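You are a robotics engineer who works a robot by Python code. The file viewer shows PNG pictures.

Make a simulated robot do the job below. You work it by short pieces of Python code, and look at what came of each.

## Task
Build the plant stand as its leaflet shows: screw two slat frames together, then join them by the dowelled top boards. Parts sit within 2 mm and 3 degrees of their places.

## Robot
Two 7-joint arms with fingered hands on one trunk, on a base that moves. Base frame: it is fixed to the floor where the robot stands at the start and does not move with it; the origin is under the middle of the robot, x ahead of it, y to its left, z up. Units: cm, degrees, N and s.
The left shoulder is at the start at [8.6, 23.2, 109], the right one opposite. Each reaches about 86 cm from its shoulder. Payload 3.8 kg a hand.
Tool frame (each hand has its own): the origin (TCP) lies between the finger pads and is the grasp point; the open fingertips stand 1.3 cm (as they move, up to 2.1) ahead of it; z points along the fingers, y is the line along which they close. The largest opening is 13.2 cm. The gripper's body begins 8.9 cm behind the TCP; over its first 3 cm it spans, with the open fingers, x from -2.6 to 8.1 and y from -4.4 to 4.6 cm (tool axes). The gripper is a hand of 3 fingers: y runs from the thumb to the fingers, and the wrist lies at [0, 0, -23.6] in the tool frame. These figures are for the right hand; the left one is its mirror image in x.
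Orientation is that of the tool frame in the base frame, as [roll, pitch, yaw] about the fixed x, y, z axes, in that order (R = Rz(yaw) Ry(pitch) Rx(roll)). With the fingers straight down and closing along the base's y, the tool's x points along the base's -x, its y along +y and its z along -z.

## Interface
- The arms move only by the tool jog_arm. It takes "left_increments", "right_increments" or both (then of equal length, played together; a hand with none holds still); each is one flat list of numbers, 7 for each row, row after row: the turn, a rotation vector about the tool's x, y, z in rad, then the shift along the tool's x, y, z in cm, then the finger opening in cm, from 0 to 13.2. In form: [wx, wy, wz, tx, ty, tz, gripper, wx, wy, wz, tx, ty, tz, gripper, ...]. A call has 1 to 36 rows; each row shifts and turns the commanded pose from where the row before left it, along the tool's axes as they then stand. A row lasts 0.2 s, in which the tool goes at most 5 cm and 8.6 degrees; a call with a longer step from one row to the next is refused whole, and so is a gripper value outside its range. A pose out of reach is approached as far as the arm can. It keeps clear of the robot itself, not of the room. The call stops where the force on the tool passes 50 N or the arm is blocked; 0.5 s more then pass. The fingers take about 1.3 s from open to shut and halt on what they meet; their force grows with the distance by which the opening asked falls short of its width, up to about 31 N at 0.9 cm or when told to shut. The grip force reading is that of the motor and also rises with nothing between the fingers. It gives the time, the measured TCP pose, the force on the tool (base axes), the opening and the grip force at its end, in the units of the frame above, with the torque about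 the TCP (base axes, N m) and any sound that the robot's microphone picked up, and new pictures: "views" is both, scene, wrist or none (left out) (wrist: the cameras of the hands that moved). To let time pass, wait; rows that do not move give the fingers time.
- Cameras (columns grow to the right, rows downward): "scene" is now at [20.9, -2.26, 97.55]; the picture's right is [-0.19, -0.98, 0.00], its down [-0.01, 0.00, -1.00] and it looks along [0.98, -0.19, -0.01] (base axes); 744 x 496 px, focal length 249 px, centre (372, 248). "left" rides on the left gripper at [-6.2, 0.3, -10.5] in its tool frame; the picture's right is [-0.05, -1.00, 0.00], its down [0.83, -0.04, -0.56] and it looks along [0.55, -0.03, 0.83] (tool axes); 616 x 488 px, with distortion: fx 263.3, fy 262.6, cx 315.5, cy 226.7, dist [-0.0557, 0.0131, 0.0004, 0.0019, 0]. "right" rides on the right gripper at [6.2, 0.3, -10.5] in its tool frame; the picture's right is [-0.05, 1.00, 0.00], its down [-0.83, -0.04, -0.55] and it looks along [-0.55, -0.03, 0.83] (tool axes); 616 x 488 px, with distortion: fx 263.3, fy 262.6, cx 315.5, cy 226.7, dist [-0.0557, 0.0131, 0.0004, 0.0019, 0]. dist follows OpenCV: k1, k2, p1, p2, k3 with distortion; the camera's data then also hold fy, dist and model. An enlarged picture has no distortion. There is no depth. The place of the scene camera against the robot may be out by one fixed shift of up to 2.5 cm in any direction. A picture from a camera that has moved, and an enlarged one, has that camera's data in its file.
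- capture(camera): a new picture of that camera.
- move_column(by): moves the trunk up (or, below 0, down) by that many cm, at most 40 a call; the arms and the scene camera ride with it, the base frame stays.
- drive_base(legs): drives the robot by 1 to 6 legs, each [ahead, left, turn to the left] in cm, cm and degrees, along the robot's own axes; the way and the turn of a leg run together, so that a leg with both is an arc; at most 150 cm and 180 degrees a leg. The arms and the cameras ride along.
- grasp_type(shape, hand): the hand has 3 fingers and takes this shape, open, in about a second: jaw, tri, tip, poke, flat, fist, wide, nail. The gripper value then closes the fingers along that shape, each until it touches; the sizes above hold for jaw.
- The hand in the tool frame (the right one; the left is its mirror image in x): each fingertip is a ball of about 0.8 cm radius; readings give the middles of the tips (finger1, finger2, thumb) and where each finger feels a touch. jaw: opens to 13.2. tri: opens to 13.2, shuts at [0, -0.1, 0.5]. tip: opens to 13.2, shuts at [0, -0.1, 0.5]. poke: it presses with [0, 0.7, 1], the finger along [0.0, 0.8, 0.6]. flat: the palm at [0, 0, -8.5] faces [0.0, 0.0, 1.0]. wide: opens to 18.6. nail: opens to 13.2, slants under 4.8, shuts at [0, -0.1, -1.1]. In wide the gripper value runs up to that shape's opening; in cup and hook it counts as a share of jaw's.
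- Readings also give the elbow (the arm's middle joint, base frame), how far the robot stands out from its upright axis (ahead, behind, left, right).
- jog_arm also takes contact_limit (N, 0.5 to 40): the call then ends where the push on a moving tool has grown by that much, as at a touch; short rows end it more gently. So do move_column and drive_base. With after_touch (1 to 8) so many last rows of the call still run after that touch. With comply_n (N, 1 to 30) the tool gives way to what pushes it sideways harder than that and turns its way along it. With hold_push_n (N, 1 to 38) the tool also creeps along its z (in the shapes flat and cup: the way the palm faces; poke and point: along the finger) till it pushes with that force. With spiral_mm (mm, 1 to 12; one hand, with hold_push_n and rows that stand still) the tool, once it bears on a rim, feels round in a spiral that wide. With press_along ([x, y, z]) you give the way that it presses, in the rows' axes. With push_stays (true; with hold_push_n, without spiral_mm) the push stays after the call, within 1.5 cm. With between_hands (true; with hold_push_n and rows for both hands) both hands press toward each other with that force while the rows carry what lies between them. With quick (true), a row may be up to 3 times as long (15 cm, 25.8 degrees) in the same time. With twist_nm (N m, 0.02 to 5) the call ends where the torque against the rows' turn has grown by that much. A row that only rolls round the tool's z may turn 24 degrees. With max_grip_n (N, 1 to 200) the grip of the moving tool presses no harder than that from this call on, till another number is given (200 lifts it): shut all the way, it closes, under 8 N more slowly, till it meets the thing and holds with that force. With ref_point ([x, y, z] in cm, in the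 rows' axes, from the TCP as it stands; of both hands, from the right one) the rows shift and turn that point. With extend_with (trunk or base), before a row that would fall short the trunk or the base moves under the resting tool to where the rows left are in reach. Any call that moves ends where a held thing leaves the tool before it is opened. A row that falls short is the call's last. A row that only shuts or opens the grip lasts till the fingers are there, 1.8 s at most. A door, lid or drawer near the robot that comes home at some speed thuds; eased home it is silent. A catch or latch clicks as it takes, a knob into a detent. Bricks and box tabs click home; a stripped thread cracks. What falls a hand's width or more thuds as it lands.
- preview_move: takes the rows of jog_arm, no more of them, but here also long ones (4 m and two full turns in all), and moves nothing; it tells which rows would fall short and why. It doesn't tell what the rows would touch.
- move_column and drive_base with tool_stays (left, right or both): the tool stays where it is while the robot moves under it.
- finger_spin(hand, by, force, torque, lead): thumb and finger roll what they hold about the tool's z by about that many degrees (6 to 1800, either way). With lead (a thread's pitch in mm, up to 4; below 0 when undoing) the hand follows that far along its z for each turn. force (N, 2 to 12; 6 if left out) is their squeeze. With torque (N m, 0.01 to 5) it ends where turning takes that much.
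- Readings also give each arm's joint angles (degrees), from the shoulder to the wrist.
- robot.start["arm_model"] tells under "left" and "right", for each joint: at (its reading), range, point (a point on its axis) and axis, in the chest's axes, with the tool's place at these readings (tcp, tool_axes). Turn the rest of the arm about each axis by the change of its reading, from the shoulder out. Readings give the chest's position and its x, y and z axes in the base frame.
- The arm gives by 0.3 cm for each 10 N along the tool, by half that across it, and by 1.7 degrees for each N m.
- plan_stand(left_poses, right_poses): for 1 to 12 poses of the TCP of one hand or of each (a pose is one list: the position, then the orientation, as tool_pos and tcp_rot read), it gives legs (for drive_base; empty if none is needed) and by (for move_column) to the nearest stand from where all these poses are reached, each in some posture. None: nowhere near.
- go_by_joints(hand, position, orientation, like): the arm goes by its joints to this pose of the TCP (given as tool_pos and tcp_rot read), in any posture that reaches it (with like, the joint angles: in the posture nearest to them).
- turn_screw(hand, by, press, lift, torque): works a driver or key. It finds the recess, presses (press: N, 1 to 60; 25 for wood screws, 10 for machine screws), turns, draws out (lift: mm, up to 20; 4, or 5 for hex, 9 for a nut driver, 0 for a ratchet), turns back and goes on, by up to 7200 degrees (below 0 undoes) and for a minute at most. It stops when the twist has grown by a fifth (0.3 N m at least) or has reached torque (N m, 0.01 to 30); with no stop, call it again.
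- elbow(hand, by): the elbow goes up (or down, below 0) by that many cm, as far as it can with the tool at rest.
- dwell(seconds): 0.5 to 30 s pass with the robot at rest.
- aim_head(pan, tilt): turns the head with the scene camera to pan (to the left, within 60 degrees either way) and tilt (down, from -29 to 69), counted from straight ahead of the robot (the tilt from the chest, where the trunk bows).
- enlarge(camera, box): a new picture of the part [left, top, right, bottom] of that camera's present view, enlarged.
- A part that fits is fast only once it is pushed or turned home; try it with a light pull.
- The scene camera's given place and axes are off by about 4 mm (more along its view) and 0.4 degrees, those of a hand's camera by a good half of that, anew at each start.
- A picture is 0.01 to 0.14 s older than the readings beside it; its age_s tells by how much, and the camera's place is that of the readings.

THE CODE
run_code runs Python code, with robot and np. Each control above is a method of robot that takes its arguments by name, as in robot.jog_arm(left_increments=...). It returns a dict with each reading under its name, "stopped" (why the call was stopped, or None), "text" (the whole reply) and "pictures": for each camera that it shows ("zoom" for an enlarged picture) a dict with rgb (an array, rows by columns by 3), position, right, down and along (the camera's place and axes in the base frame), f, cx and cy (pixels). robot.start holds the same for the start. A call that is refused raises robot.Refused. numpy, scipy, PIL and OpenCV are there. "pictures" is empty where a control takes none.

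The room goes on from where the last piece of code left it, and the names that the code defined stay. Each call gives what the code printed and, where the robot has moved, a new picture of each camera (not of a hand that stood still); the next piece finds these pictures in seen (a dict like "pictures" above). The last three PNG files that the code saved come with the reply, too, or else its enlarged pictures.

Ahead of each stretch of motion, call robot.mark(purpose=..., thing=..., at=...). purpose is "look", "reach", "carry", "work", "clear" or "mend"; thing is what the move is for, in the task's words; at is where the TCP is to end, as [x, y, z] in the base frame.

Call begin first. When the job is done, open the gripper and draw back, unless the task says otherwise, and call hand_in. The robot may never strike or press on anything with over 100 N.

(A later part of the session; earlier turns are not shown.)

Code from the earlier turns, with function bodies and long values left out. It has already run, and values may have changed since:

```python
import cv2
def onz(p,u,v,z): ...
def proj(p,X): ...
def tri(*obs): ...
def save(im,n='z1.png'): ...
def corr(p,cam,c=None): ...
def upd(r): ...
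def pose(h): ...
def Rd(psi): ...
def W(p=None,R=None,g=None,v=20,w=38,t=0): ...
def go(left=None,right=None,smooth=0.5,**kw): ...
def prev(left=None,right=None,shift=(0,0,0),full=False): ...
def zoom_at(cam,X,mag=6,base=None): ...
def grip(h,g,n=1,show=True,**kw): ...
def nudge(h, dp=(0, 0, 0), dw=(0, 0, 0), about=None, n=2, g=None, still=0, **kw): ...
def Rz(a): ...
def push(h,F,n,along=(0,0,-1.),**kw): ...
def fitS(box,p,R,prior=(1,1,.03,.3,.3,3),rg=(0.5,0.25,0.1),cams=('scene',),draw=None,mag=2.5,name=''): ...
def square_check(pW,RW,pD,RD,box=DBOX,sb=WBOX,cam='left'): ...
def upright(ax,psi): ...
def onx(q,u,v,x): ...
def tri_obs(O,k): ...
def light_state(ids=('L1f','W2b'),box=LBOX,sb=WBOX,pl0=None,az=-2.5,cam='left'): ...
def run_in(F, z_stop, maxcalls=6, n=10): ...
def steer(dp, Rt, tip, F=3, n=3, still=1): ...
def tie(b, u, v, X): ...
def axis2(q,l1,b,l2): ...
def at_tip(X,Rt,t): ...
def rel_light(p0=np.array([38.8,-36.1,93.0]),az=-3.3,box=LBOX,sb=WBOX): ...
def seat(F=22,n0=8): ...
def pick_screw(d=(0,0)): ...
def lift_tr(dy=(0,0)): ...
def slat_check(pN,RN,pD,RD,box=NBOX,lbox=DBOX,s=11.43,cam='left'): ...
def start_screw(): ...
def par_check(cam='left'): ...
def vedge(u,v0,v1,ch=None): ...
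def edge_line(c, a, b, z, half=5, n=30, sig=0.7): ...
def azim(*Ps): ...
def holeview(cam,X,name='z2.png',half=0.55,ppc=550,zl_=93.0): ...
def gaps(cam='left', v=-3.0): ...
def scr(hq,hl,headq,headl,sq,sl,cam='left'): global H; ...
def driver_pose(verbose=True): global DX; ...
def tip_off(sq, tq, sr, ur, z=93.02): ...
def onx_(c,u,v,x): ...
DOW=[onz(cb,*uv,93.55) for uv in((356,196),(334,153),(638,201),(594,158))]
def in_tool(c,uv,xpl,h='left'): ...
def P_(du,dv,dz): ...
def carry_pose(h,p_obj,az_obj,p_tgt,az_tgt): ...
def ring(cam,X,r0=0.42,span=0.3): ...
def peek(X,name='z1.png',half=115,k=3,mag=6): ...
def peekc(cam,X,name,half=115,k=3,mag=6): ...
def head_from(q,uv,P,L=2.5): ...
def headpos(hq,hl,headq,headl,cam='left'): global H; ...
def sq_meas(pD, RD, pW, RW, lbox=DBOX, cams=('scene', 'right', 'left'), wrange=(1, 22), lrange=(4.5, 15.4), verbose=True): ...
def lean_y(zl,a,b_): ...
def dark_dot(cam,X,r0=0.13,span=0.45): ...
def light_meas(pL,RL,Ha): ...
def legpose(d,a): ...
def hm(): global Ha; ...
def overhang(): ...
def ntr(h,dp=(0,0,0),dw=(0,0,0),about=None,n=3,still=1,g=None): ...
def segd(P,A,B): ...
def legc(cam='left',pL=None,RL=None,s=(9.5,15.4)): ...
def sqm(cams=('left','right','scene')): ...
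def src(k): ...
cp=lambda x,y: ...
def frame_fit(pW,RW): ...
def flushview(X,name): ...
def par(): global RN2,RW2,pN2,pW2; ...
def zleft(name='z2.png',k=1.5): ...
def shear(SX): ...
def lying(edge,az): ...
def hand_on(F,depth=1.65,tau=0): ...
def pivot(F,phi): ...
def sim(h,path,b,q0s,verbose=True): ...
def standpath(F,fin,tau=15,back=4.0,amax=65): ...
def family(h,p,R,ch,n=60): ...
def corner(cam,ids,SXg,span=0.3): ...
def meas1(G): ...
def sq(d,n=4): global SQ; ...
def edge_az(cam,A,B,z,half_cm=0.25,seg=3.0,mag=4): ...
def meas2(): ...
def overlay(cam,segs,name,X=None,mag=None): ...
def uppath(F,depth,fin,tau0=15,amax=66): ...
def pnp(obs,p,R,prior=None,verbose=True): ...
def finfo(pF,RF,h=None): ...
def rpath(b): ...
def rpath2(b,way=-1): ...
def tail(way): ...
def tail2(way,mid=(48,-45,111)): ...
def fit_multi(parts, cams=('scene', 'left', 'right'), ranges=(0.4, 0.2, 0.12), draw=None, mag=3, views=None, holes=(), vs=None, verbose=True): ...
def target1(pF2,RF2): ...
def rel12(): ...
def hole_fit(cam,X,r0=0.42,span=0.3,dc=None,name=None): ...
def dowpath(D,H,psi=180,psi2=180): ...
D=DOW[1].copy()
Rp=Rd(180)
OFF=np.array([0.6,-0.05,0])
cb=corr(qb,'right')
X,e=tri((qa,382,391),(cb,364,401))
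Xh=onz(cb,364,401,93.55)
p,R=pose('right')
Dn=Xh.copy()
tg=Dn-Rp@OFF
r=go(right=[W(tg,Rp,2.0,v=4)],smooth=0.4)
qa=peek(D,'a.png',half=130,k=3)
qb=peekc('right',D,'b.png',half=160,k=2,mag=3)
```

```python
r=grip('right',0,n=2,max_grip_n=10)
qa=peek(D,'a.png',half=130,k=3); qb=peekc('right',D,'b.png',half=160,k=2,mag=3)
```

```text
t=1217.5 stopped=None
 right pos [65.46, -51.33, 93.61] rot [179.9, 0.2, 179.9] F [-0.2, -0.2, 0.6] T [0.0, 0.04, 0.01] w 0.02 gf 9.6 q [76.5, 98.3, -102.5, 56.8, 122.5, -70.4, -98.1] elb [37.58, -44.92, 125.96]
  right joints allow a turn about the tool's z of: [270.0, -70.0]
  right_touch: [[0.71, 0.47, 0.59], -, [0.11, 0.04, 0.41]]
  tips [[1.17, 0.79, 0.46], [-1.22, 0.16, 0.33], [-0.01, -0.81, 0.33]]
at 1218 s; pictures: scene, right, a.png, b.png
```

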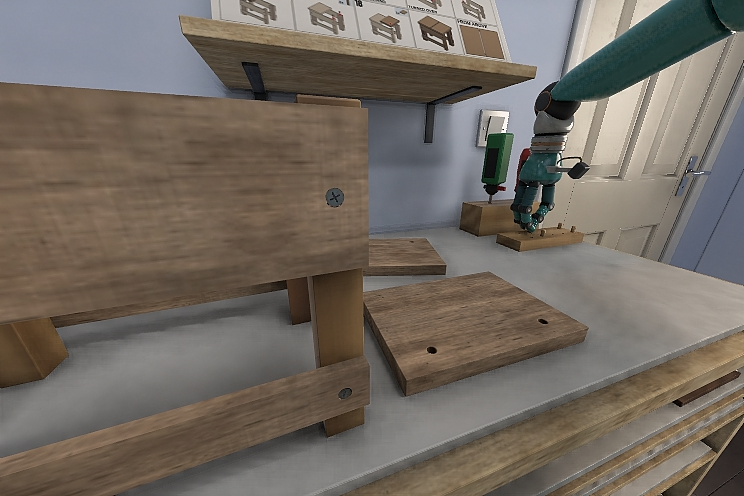

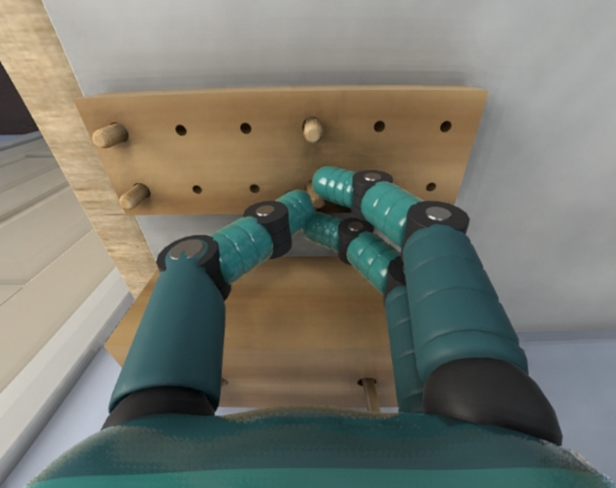

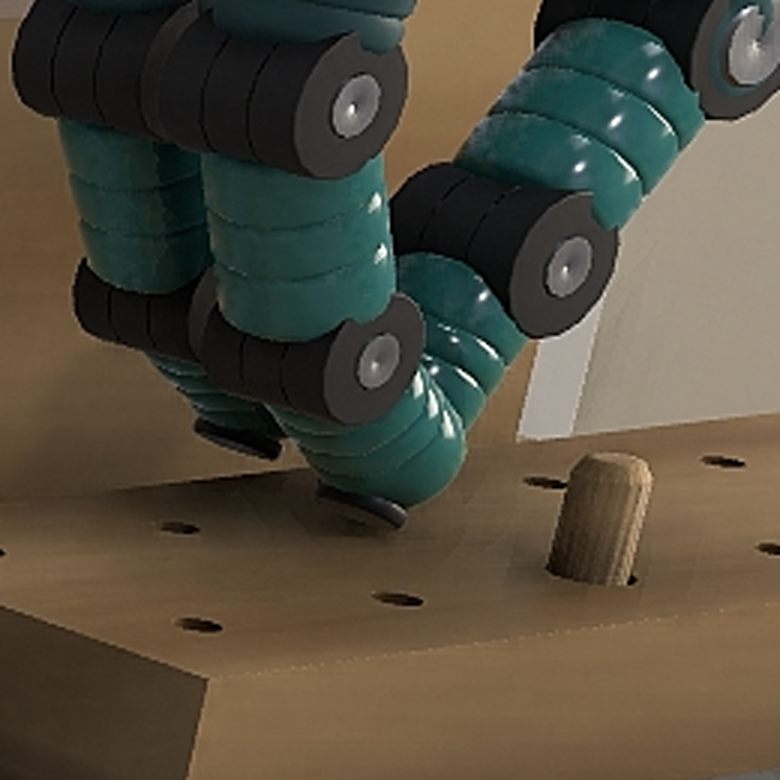

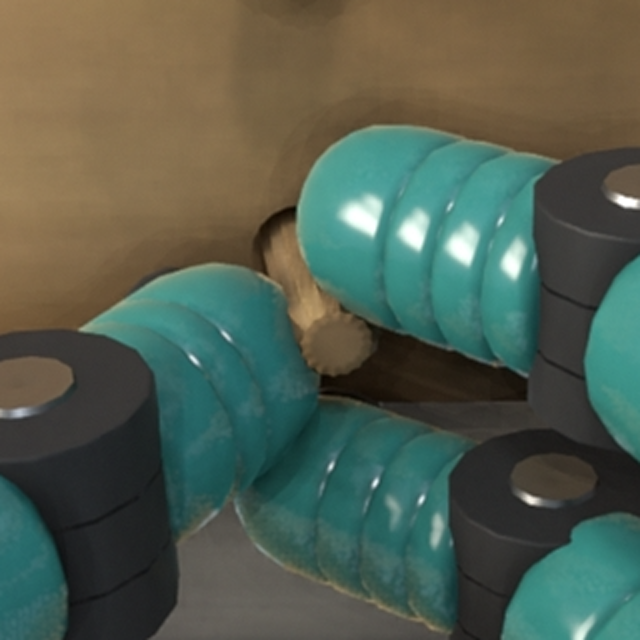

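```python
robot.mark(purpose='mend',thing='dowel',at=pose('right')[0].round(1).tolist())
r=grip('right',1.2,n=3)
def toolcam(h='right',name='b.png',X=(0.6,0,0.45),mag=4,k=2):
    # enlarged hand picture, with the camera given in the tool frame
    p,R=pose(h); z=zoom_at(h,p+R@np.array(X),mag=mag); c=dict(z)
    c['position']=np.array([6.2 if h=='right' else -6.2,0.3,-10.5])
    for a in('right','down','along'): c[a]=R.T@np.array(z[a])
    c=corr(c,h); c['rgb']=cv2.resize(z['rgb'],None,fx=k,fy=k,interpolation=cv2.INTER_CUBIC); c['cx']=(z['cx']+.5)*k-.5; c['cy']=(z['cy']+.5)*k-.5; c['f']=z['f']*k
    if 'fy' in c: c['fy']=z['fy']*k
    if name: save(c['rgb'],name)
    return c
c=toolcam()
print([proj(c,np.array(t))[0].round(0) for t in r['right_fingertips']])
```

```text
t=1219.2 stopped=None
 right pos [65.48, -51.29, 93.6] rot [179.9, 0.2, 180.0] F [0.0, -0.2, -0.3] T [0.05, 0.0, -0.02] w 1.27 gf 0.0 q [76.5, 98.3, -102.5, 56.8, 122.5, -70.4, -98.1] elb [37.58, -44.92, 125.96]
  right joints allow a turn about the tool's z of: [270.0, -70.0]
  tips [[1.28, 1.42, 0.42], [-1.18, 1.24, 0.43], [-0.01, -1.5, 0.37]]
[array([866., 367.]), array([836., 722.]), array([391., 588.])]
at 1219 s; pictures: scene, right, b.png
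```

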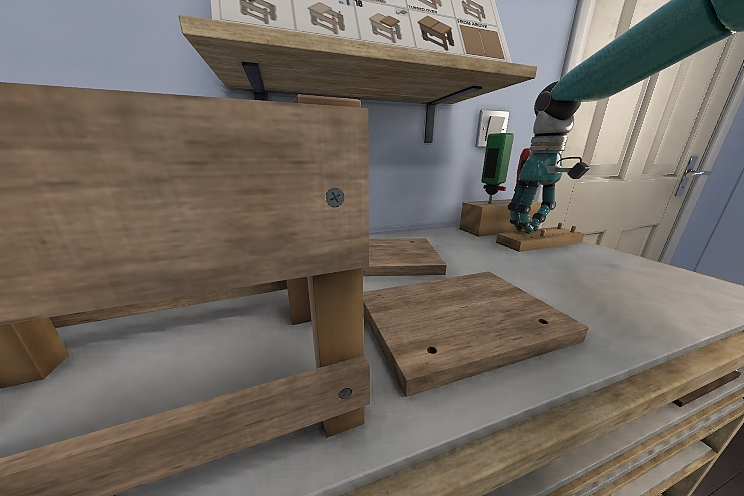

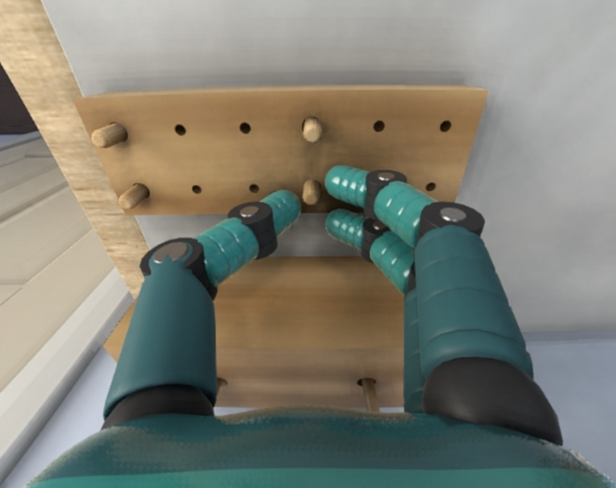

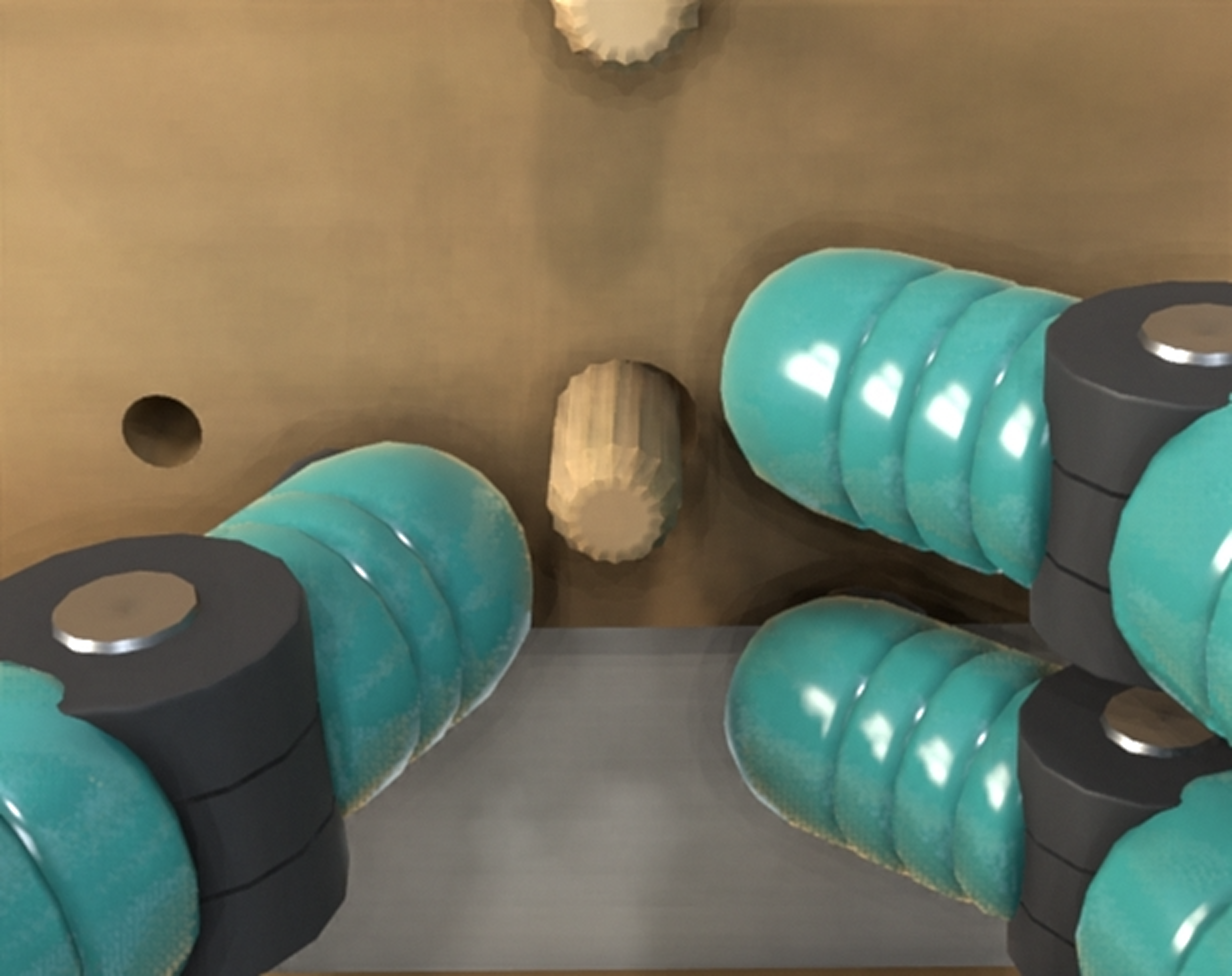

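```python
def tz(c,u,v,z): return onz(c,u,v,z)
print('top',tz(c,613,515,0.05),'base',tz(c,618,408,1.6))
print('f1',tz(c,858,384,0.47),'th',tz(c,385,590,0.38),'f2',tz(c,848,718,0.47))
```

```text
top [ 0.589 -0.089  0.05 ] base [ 0.555 -0.084  1.6  ]
f1 [1.155 1.375 0.47 ] th [-0.03  -1.543  0.38 ] f2 [-1.181  1.318  0.47 ]
at 1219 s; pictures: none, as the robot has not moved
```

```python
robot.mark(purpose='reach',thing='dowel',at=pose('right')[0].round(1).tolist())
r=grip('right',0.35,n=3)
c=toolcam()
```

```text
t=1220.9 stopped=None
 right pos [65.47, -51.29, 93.61] rot [179.9, 0.2, 179.9] F [0.5, -0.1, 0.1] T [-0.01, 0.0, 0.0] w 0.68 gf 9.9 q [76.5, 98.3, -102.5, 56.8, 122.5, -70.4, -98.1] elb [37.58, -44.92, 125.96]
  right joints allow a turn about the tool's z of: [270.0, -70.0]
  right_touch: [[0.83, 0.44, 0.44], -, [0.29, -0.15, 0.27]]
  tips [[1.18, 0.9, 0.42], [-1.2, 0.45, 0.2], [0.04, -0.84, 0.17]]
at 1221 s; pictures: scene, right, b.png
```

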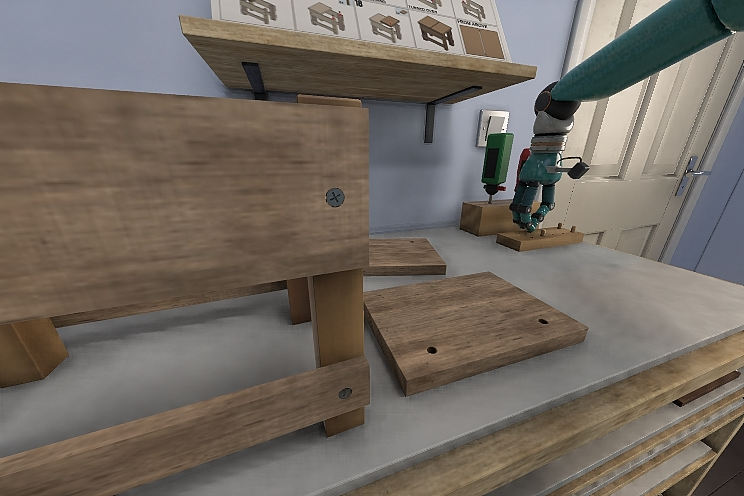

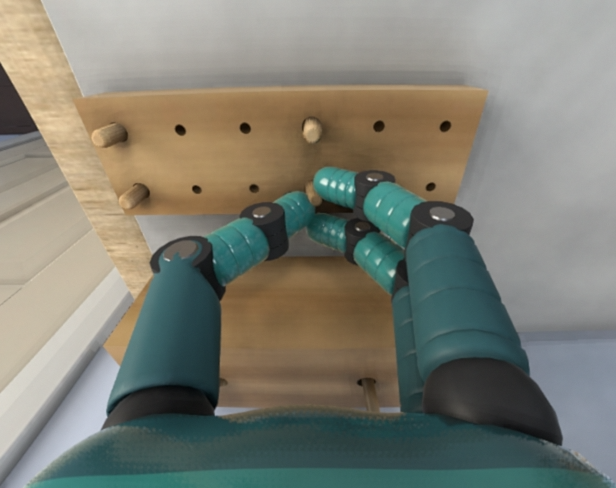

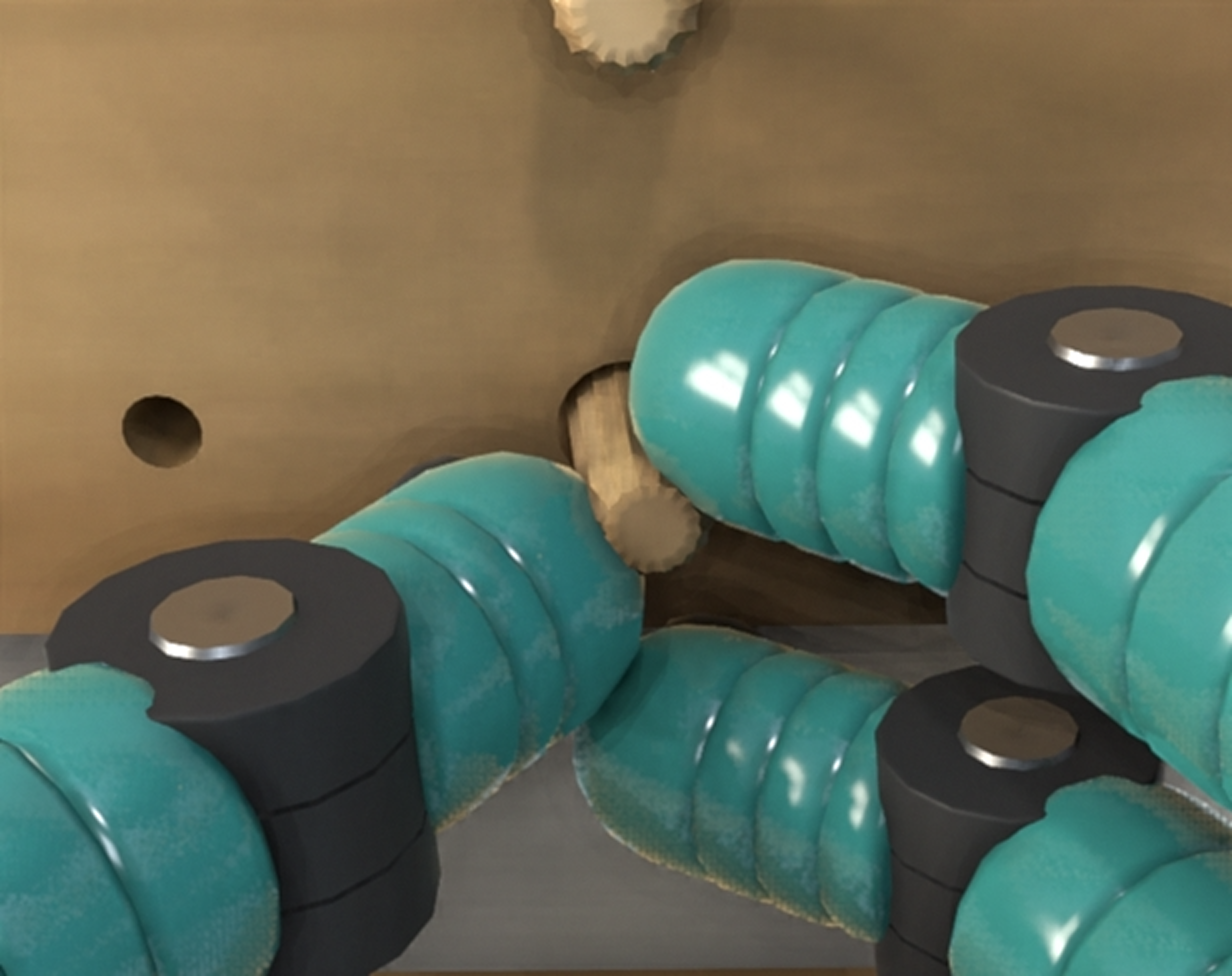

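```python
r=grip('right',0.35,n=3,max_grip_n=2)
c=toolcam()
```

```text
t=1221.6 stopped=None
 right pos [65.48, -51.3, 93.61] rot [179.9, 0.2, 179.9] F [-1.3, 0.2, -0.2] T [-0.02, 0.0, 0.0] w 0.49 gf 3.0 q [76.5, 98.3, -102.5, 56.8, 122.5, -70.4, -98.1] elb [37.58, -44.92, 125.96]
  right joints allow a turn about the tool's z of: [270.0, -70.0]
  right_touch: [[0.69, 0.33, 0.55], -, [0.36, -0.24, 0.45]]
  tips [[1.26, 0.92, 0.52], [-1.24, 0.63, 0.38], [0.02, -0.98, 0.3]]
at 1222 s; pictures: scene, b.png
```

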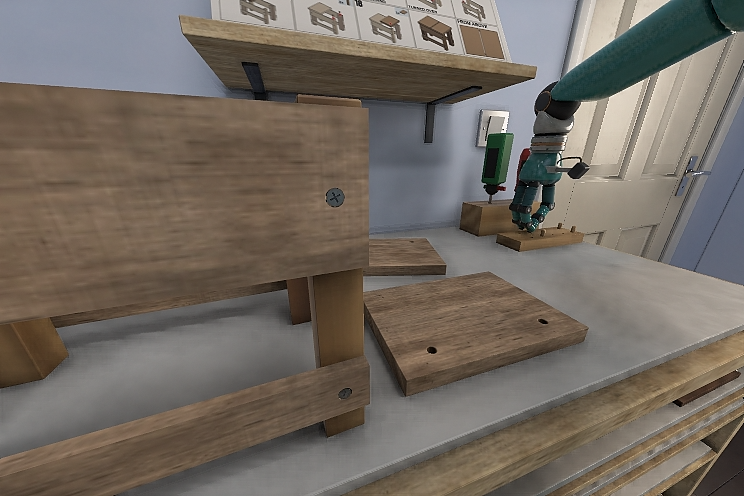

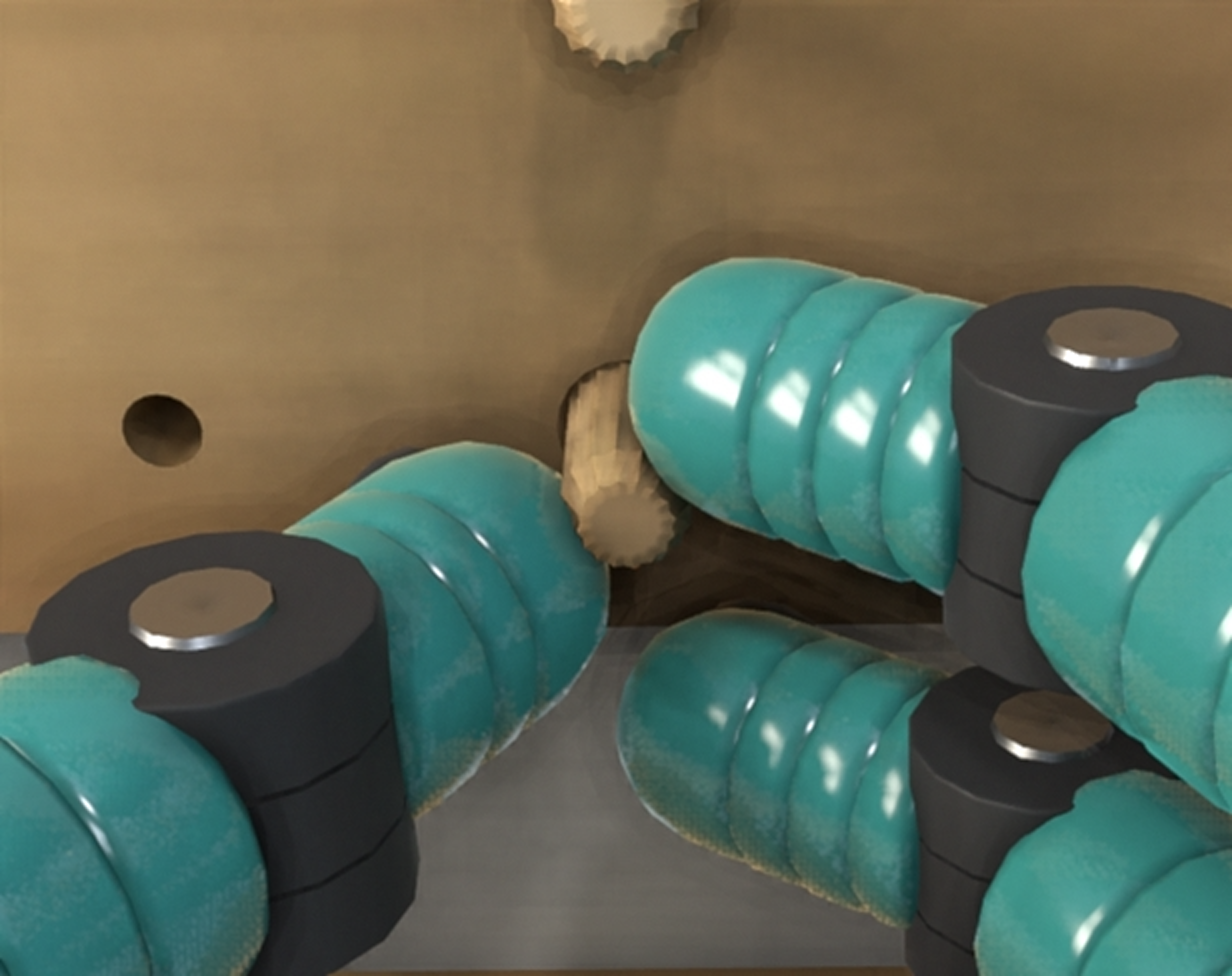

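```python
robot.mark(purpose='carry',thing='dowel',at=[41.4,21.4,113])
r=nudge('right',(0,0,2.1),n=5,still=1); print(r['right_fingertips'])
c=toolcam(); p,R=pose('right'); qa=peek(p+[-.6,0,-1.5],'a.png',half=130,k=3)
```

```text
t=1223.1 stopped=None
 right pos [65.6, -51.26, 95.66] rot [179.9, 0.2, 179.9] F [-0.4, -0.4, 0.3] T [-0.01, -0.01, 0.0] w 0.46 gf 2.0 q [78.6, 99.4, -101.1, 56.9, 120.4, -73.5, -97.4] elb [37.03, -44.9, 126.06]
  right joints allow a turn about the tool's z of: [270.0, -70.0]
  right_touch: [[0.69, 0.29, 0.55], -, [0.28, -0.35, 0.46]]
  right err [ 0.12  0.04 -0.05] 0.00 deg
[[1.26, 0.92, 0.52], [-1.2, 0.77, 0.42], [0.02, -0.98, 0.3]]
at 1223 s; pictures: scene, right, b.png, a.png
```

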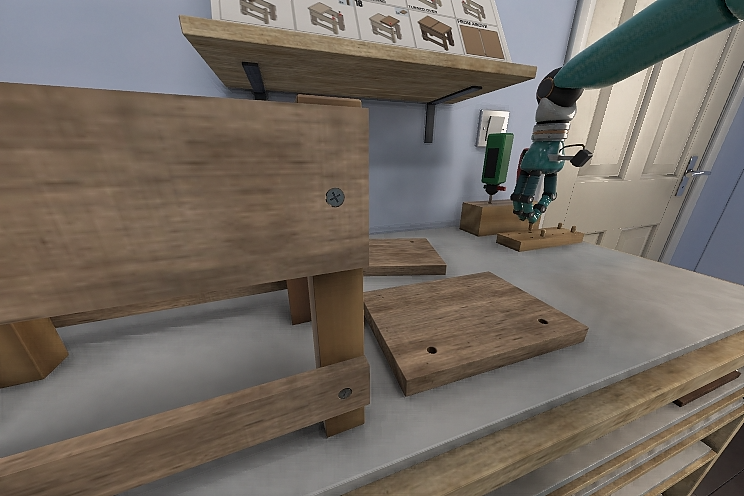

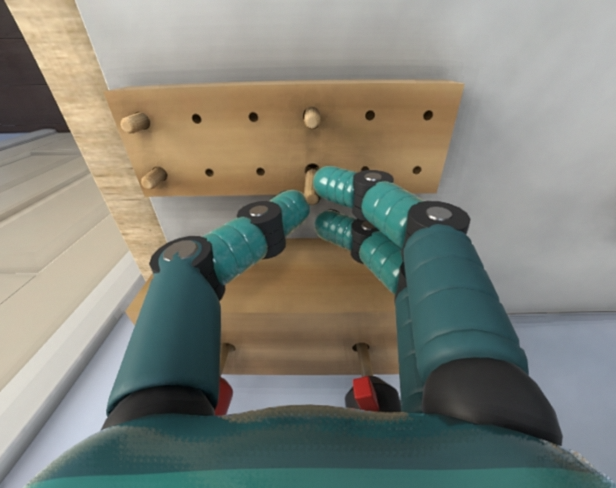

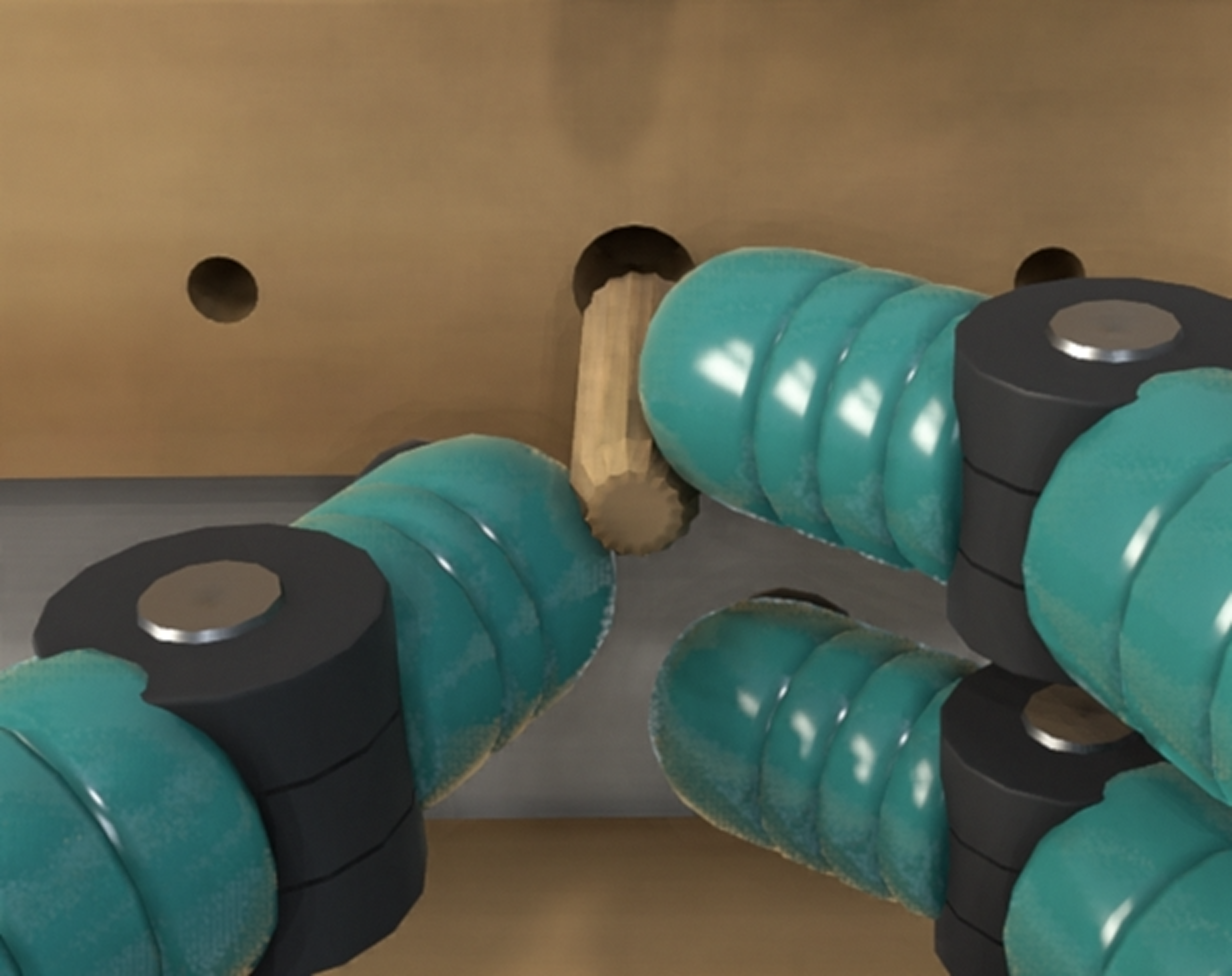

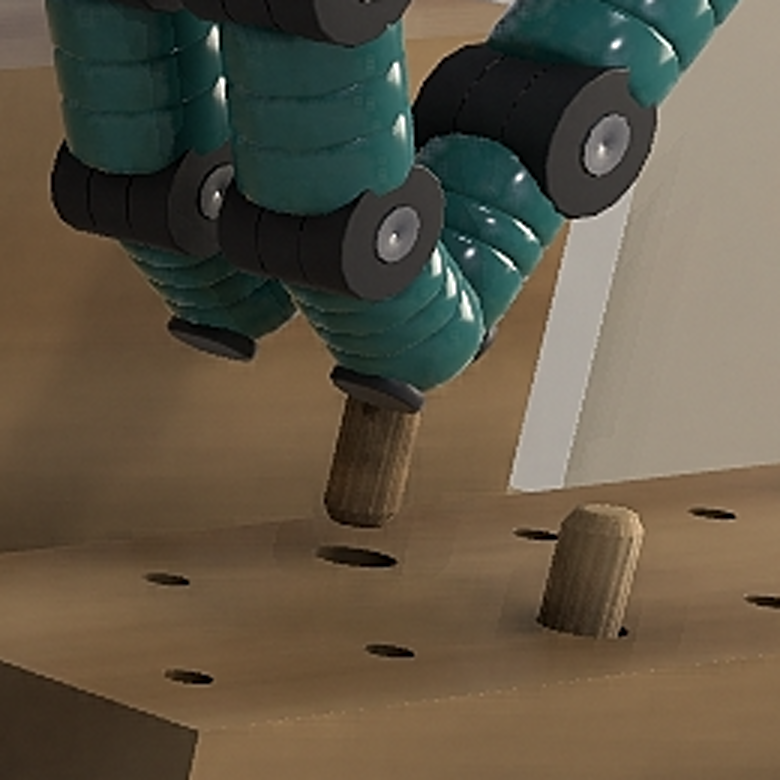

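```python
c0=c
r=upd(robot.dwell(seconds=3)); print(r['right_grip_width'],r['right_grasp_force'])
c=toolcam(name=None)
save(np.hstack([c0['rgb'][200:650,450:850],c['rgb'][200:650,450:850]]),'b.png'); qa=peek(p+[-.6,0,-1.5],'a.png',half=130,k=3)
```

```text
0.46 1.3
at 1226 s; pictures: scene, b.png, a.png
```

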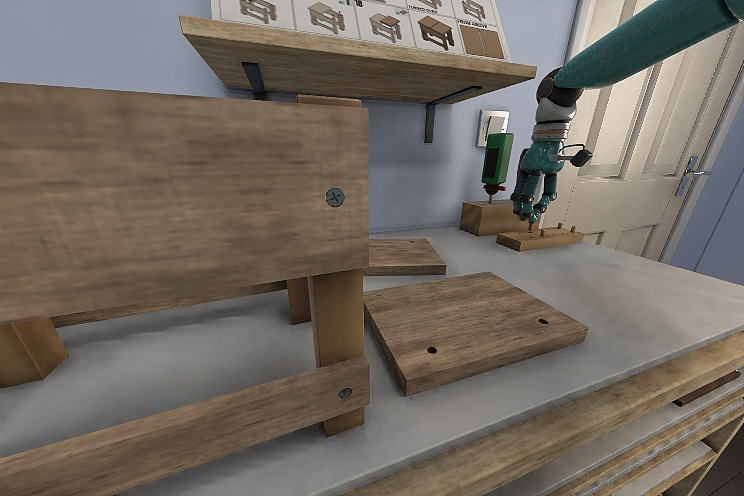

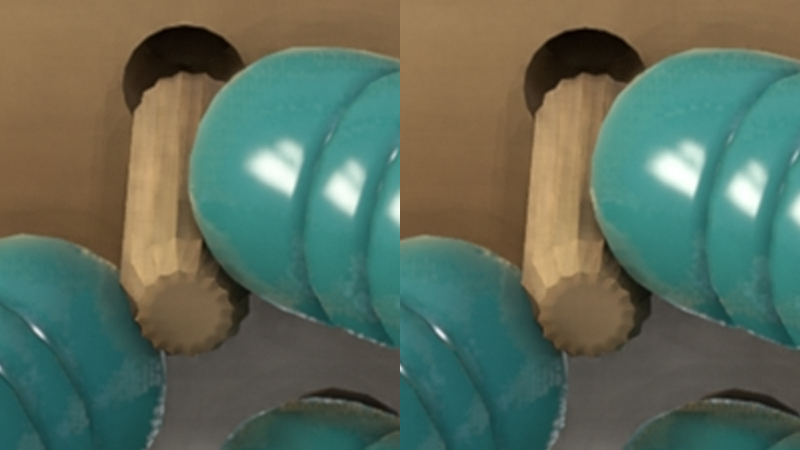

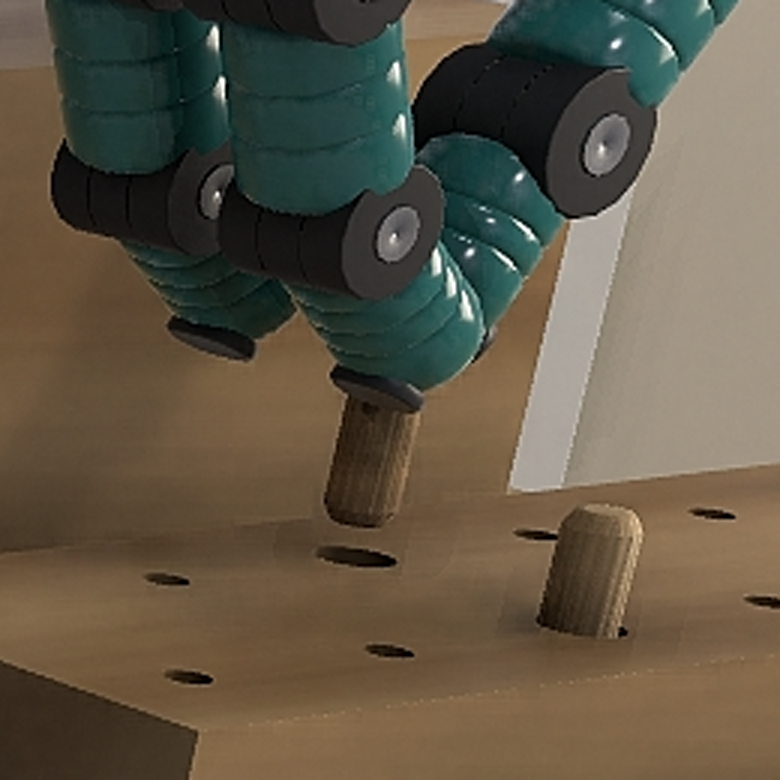

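```python
H=np.array([54.55,21.33,109.95]); DT=np.array([0.56,0.0,3.05])
tg=H+[0,0,1.2]-Rp@DT
robot.mark(purpose='carry',thing='dowel',at=(H-Rp@DT).round(1).tolist())
wr=[W([64.5,-51,99],Rp,v=10),W([56,-46,105],Rp,v=18),W([50.5,-30,113.5],Rp,v=20),W([50,-10,116.5],Rp,v=20),W([54,17,116],Rp,v=20),W(tg,Rp,v=7)]
r=prev(right=wr)
if 'every row' in r['text']:
    r=go(right=wr,smooth=0.7)
    r=upd(robot.aim_head(pan=5,tilt=5))
    c=toolcam(); qa=peek(H+[0,0,1.5],'a.png',half=200,k=2); qb=peekc('left',H+[0,0,1.5],'c.png',half=200,k=2)
```

```text
every row is in reach
right fingertips at the last pose, as now bent (base frame): [[54.2, 22.3, 113.5], [56.6, 22.2, 113.6], [55.4, 20.4, 113.7]]
t=1232.1 stopped=None
 right pos [55.21, 21.37, 114.3] rot [179.9, -0.2, 179.8] F [0.4, -0.1, -0.1] T [0.01, -0.02, 0.0] w 0.46 gf 1.5 q [114.4, 27.0, -77.9, 49.9, 107.3, -100.5, -16.9] elb [43.93, -5.78, 131.36]
  right joints allow a turn about the tool's z of: [190.0, -150.0]
  right_touch: [[0.7, 0.28, 0.49], -, [0.31, -0.33, 0.49]]
  right err [0.1  0.04 0.1 ] 0.30 deg
at 1234 s; pictures: scene, right, b.png, a.png, c.png
```

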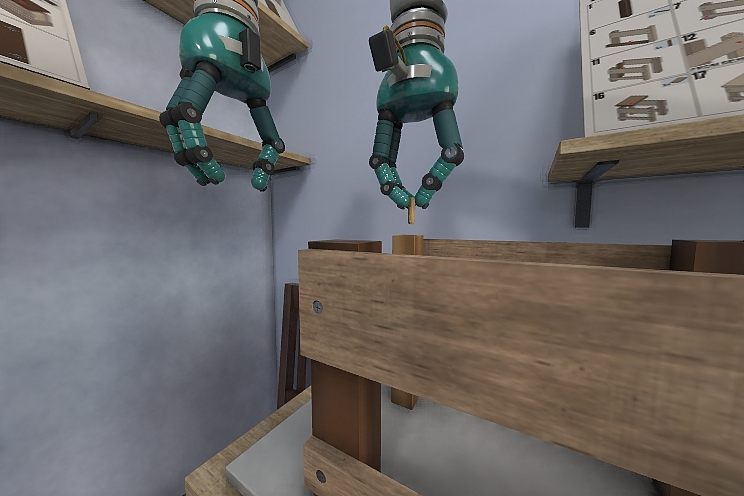

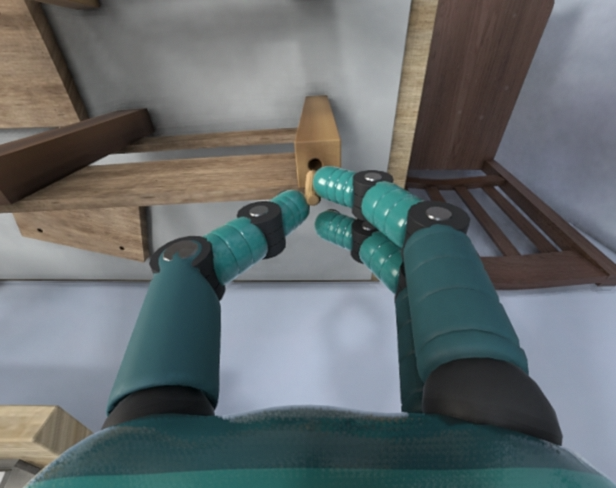

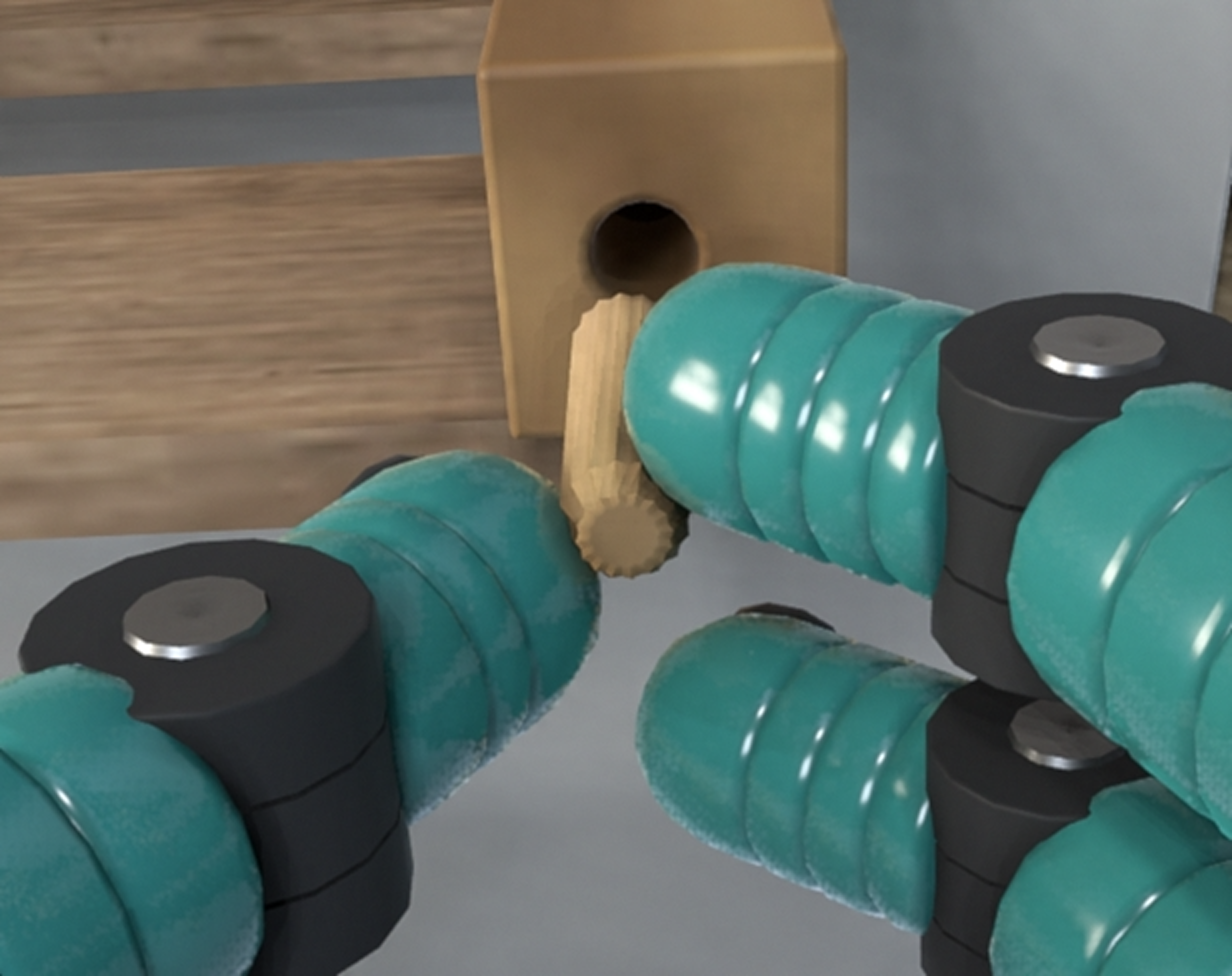

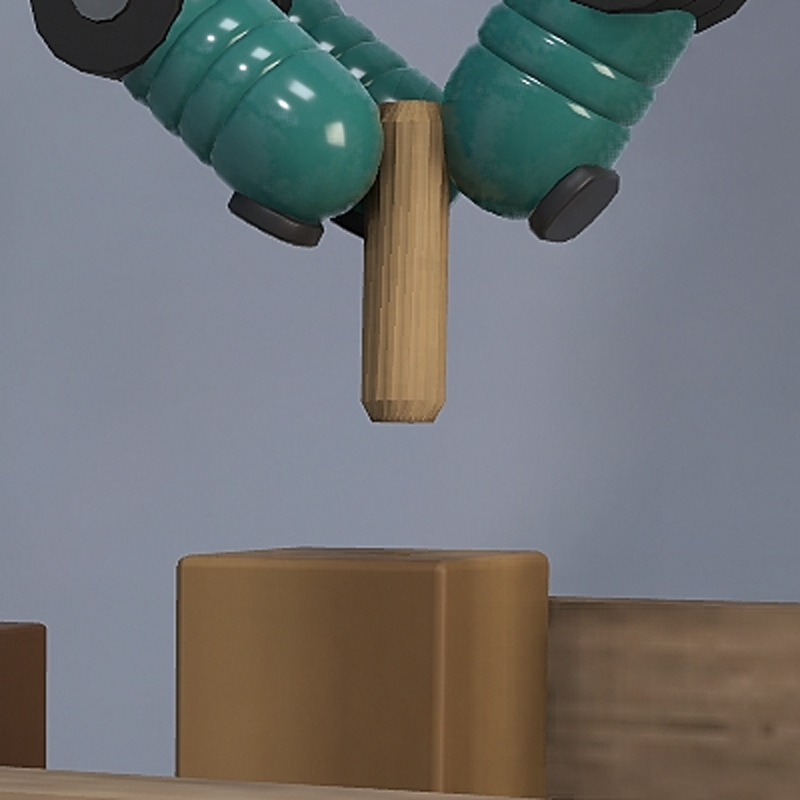

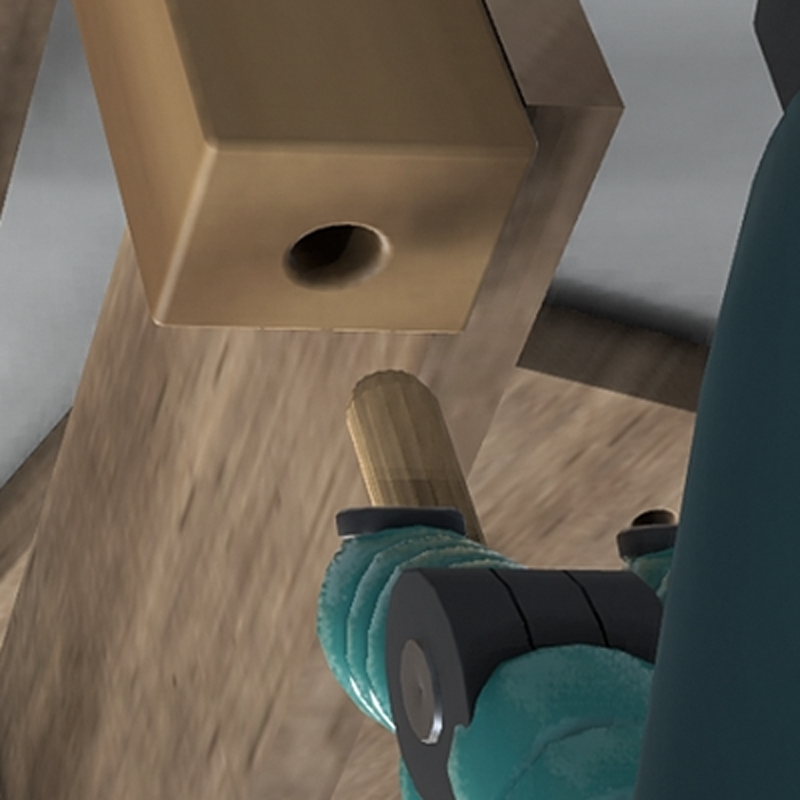

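```python
p,R=pose('right')
cR=dict(c); cR['position']=p+R@c['position']
for a in('right','down','along'): cR[a]=R@c[a]
cL=corr(qb,'left')
Hh,e=tri((qa,380,553),(cL,338,257),(cR,643,247)); print('hole',Hh,e)
Sh,e=tri((qa,403,400),(cL,392,404),(cR,625,345)); print('shoulder',Sh,e)
Tp,e=tri((qa,411,101),(cR,626,533)); print('top',Tp,e)
# per camera, with heights from the scene camera
zt=Hh[2]+ (onz(qa,403,400,0)*0)[2]
for nm,cc,uh,us in(('left',cL,(338,257),(392,404)),('right',cR,(643,247),(625,345))):
    print(nm,(onz(cc,*us,Sh[2])-onz(cc,*uh,Hh[2])).round(2))
print('scene dist',np.linalg.norm(Hh-qa['position']),'px/cm',qa['f']/((Hh-qa['position'])@qa['along']), proj(qa,Hh+[0,0,1.5]),proj(qa,Hh))
```

```text
hole [ 54.424  21.461 110.053] [0.04, 0.078, 0.081]
shoulder [ 54.573  21.326 111.483] [0.017, 0.103, 0.106]
top [ 54.692  21.357 114.295] [0.034, 0.034]
left [ 0.09 -0.06  1.43]
right [ 0.18 -0.13  1.43]
scene dist 29.0100353530809 px/cm 104.43424942787544 [[382.921 391.441]] [[380.696 548.95 ]]
at 1234 s; pictures: none, as the robot has not moved
```

```python
r=nudge('right',(-0.14,0.13,-1.0),n=4,still=1)
qa=peek(Hh+[0,0,1.0],'a.png',half=130,k=3); qb=peekc('left',Hh+[0,0,0.5],'c.png',half=130,k=3); qc=peekc('right',Hh+[0,0,0.5],'b.png',half=130,k=3,mag=4)
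print(proj(qa,Hh))
```

```text
t=1234.8 stopped=None
 right pos [55.1, 21.32, 113.37] rot [179.9, -0.2, 179.8] F [-0.7, 0.1, -0.6] T [0.02, 0.01, 0.01] w 0.46 gf 1.8 q [113.4, 27.2, -77.9, 51.3, 106.8, -99.6, -16.0] elb [44.51, -5.85, 131.33]
  right joints allow a turn about the tool's z of: [190.0, -150.0]
  right_touch: [[0.72, 0.35, 0.46], -, [0.26, -0.31, 0.53]]
  right err [ 0.03 -0.17  0.06] 0.00 deg
[[391.643 548.385]]
at 1235 s; pictures: scene, right, a.png, c.png, b.png
```

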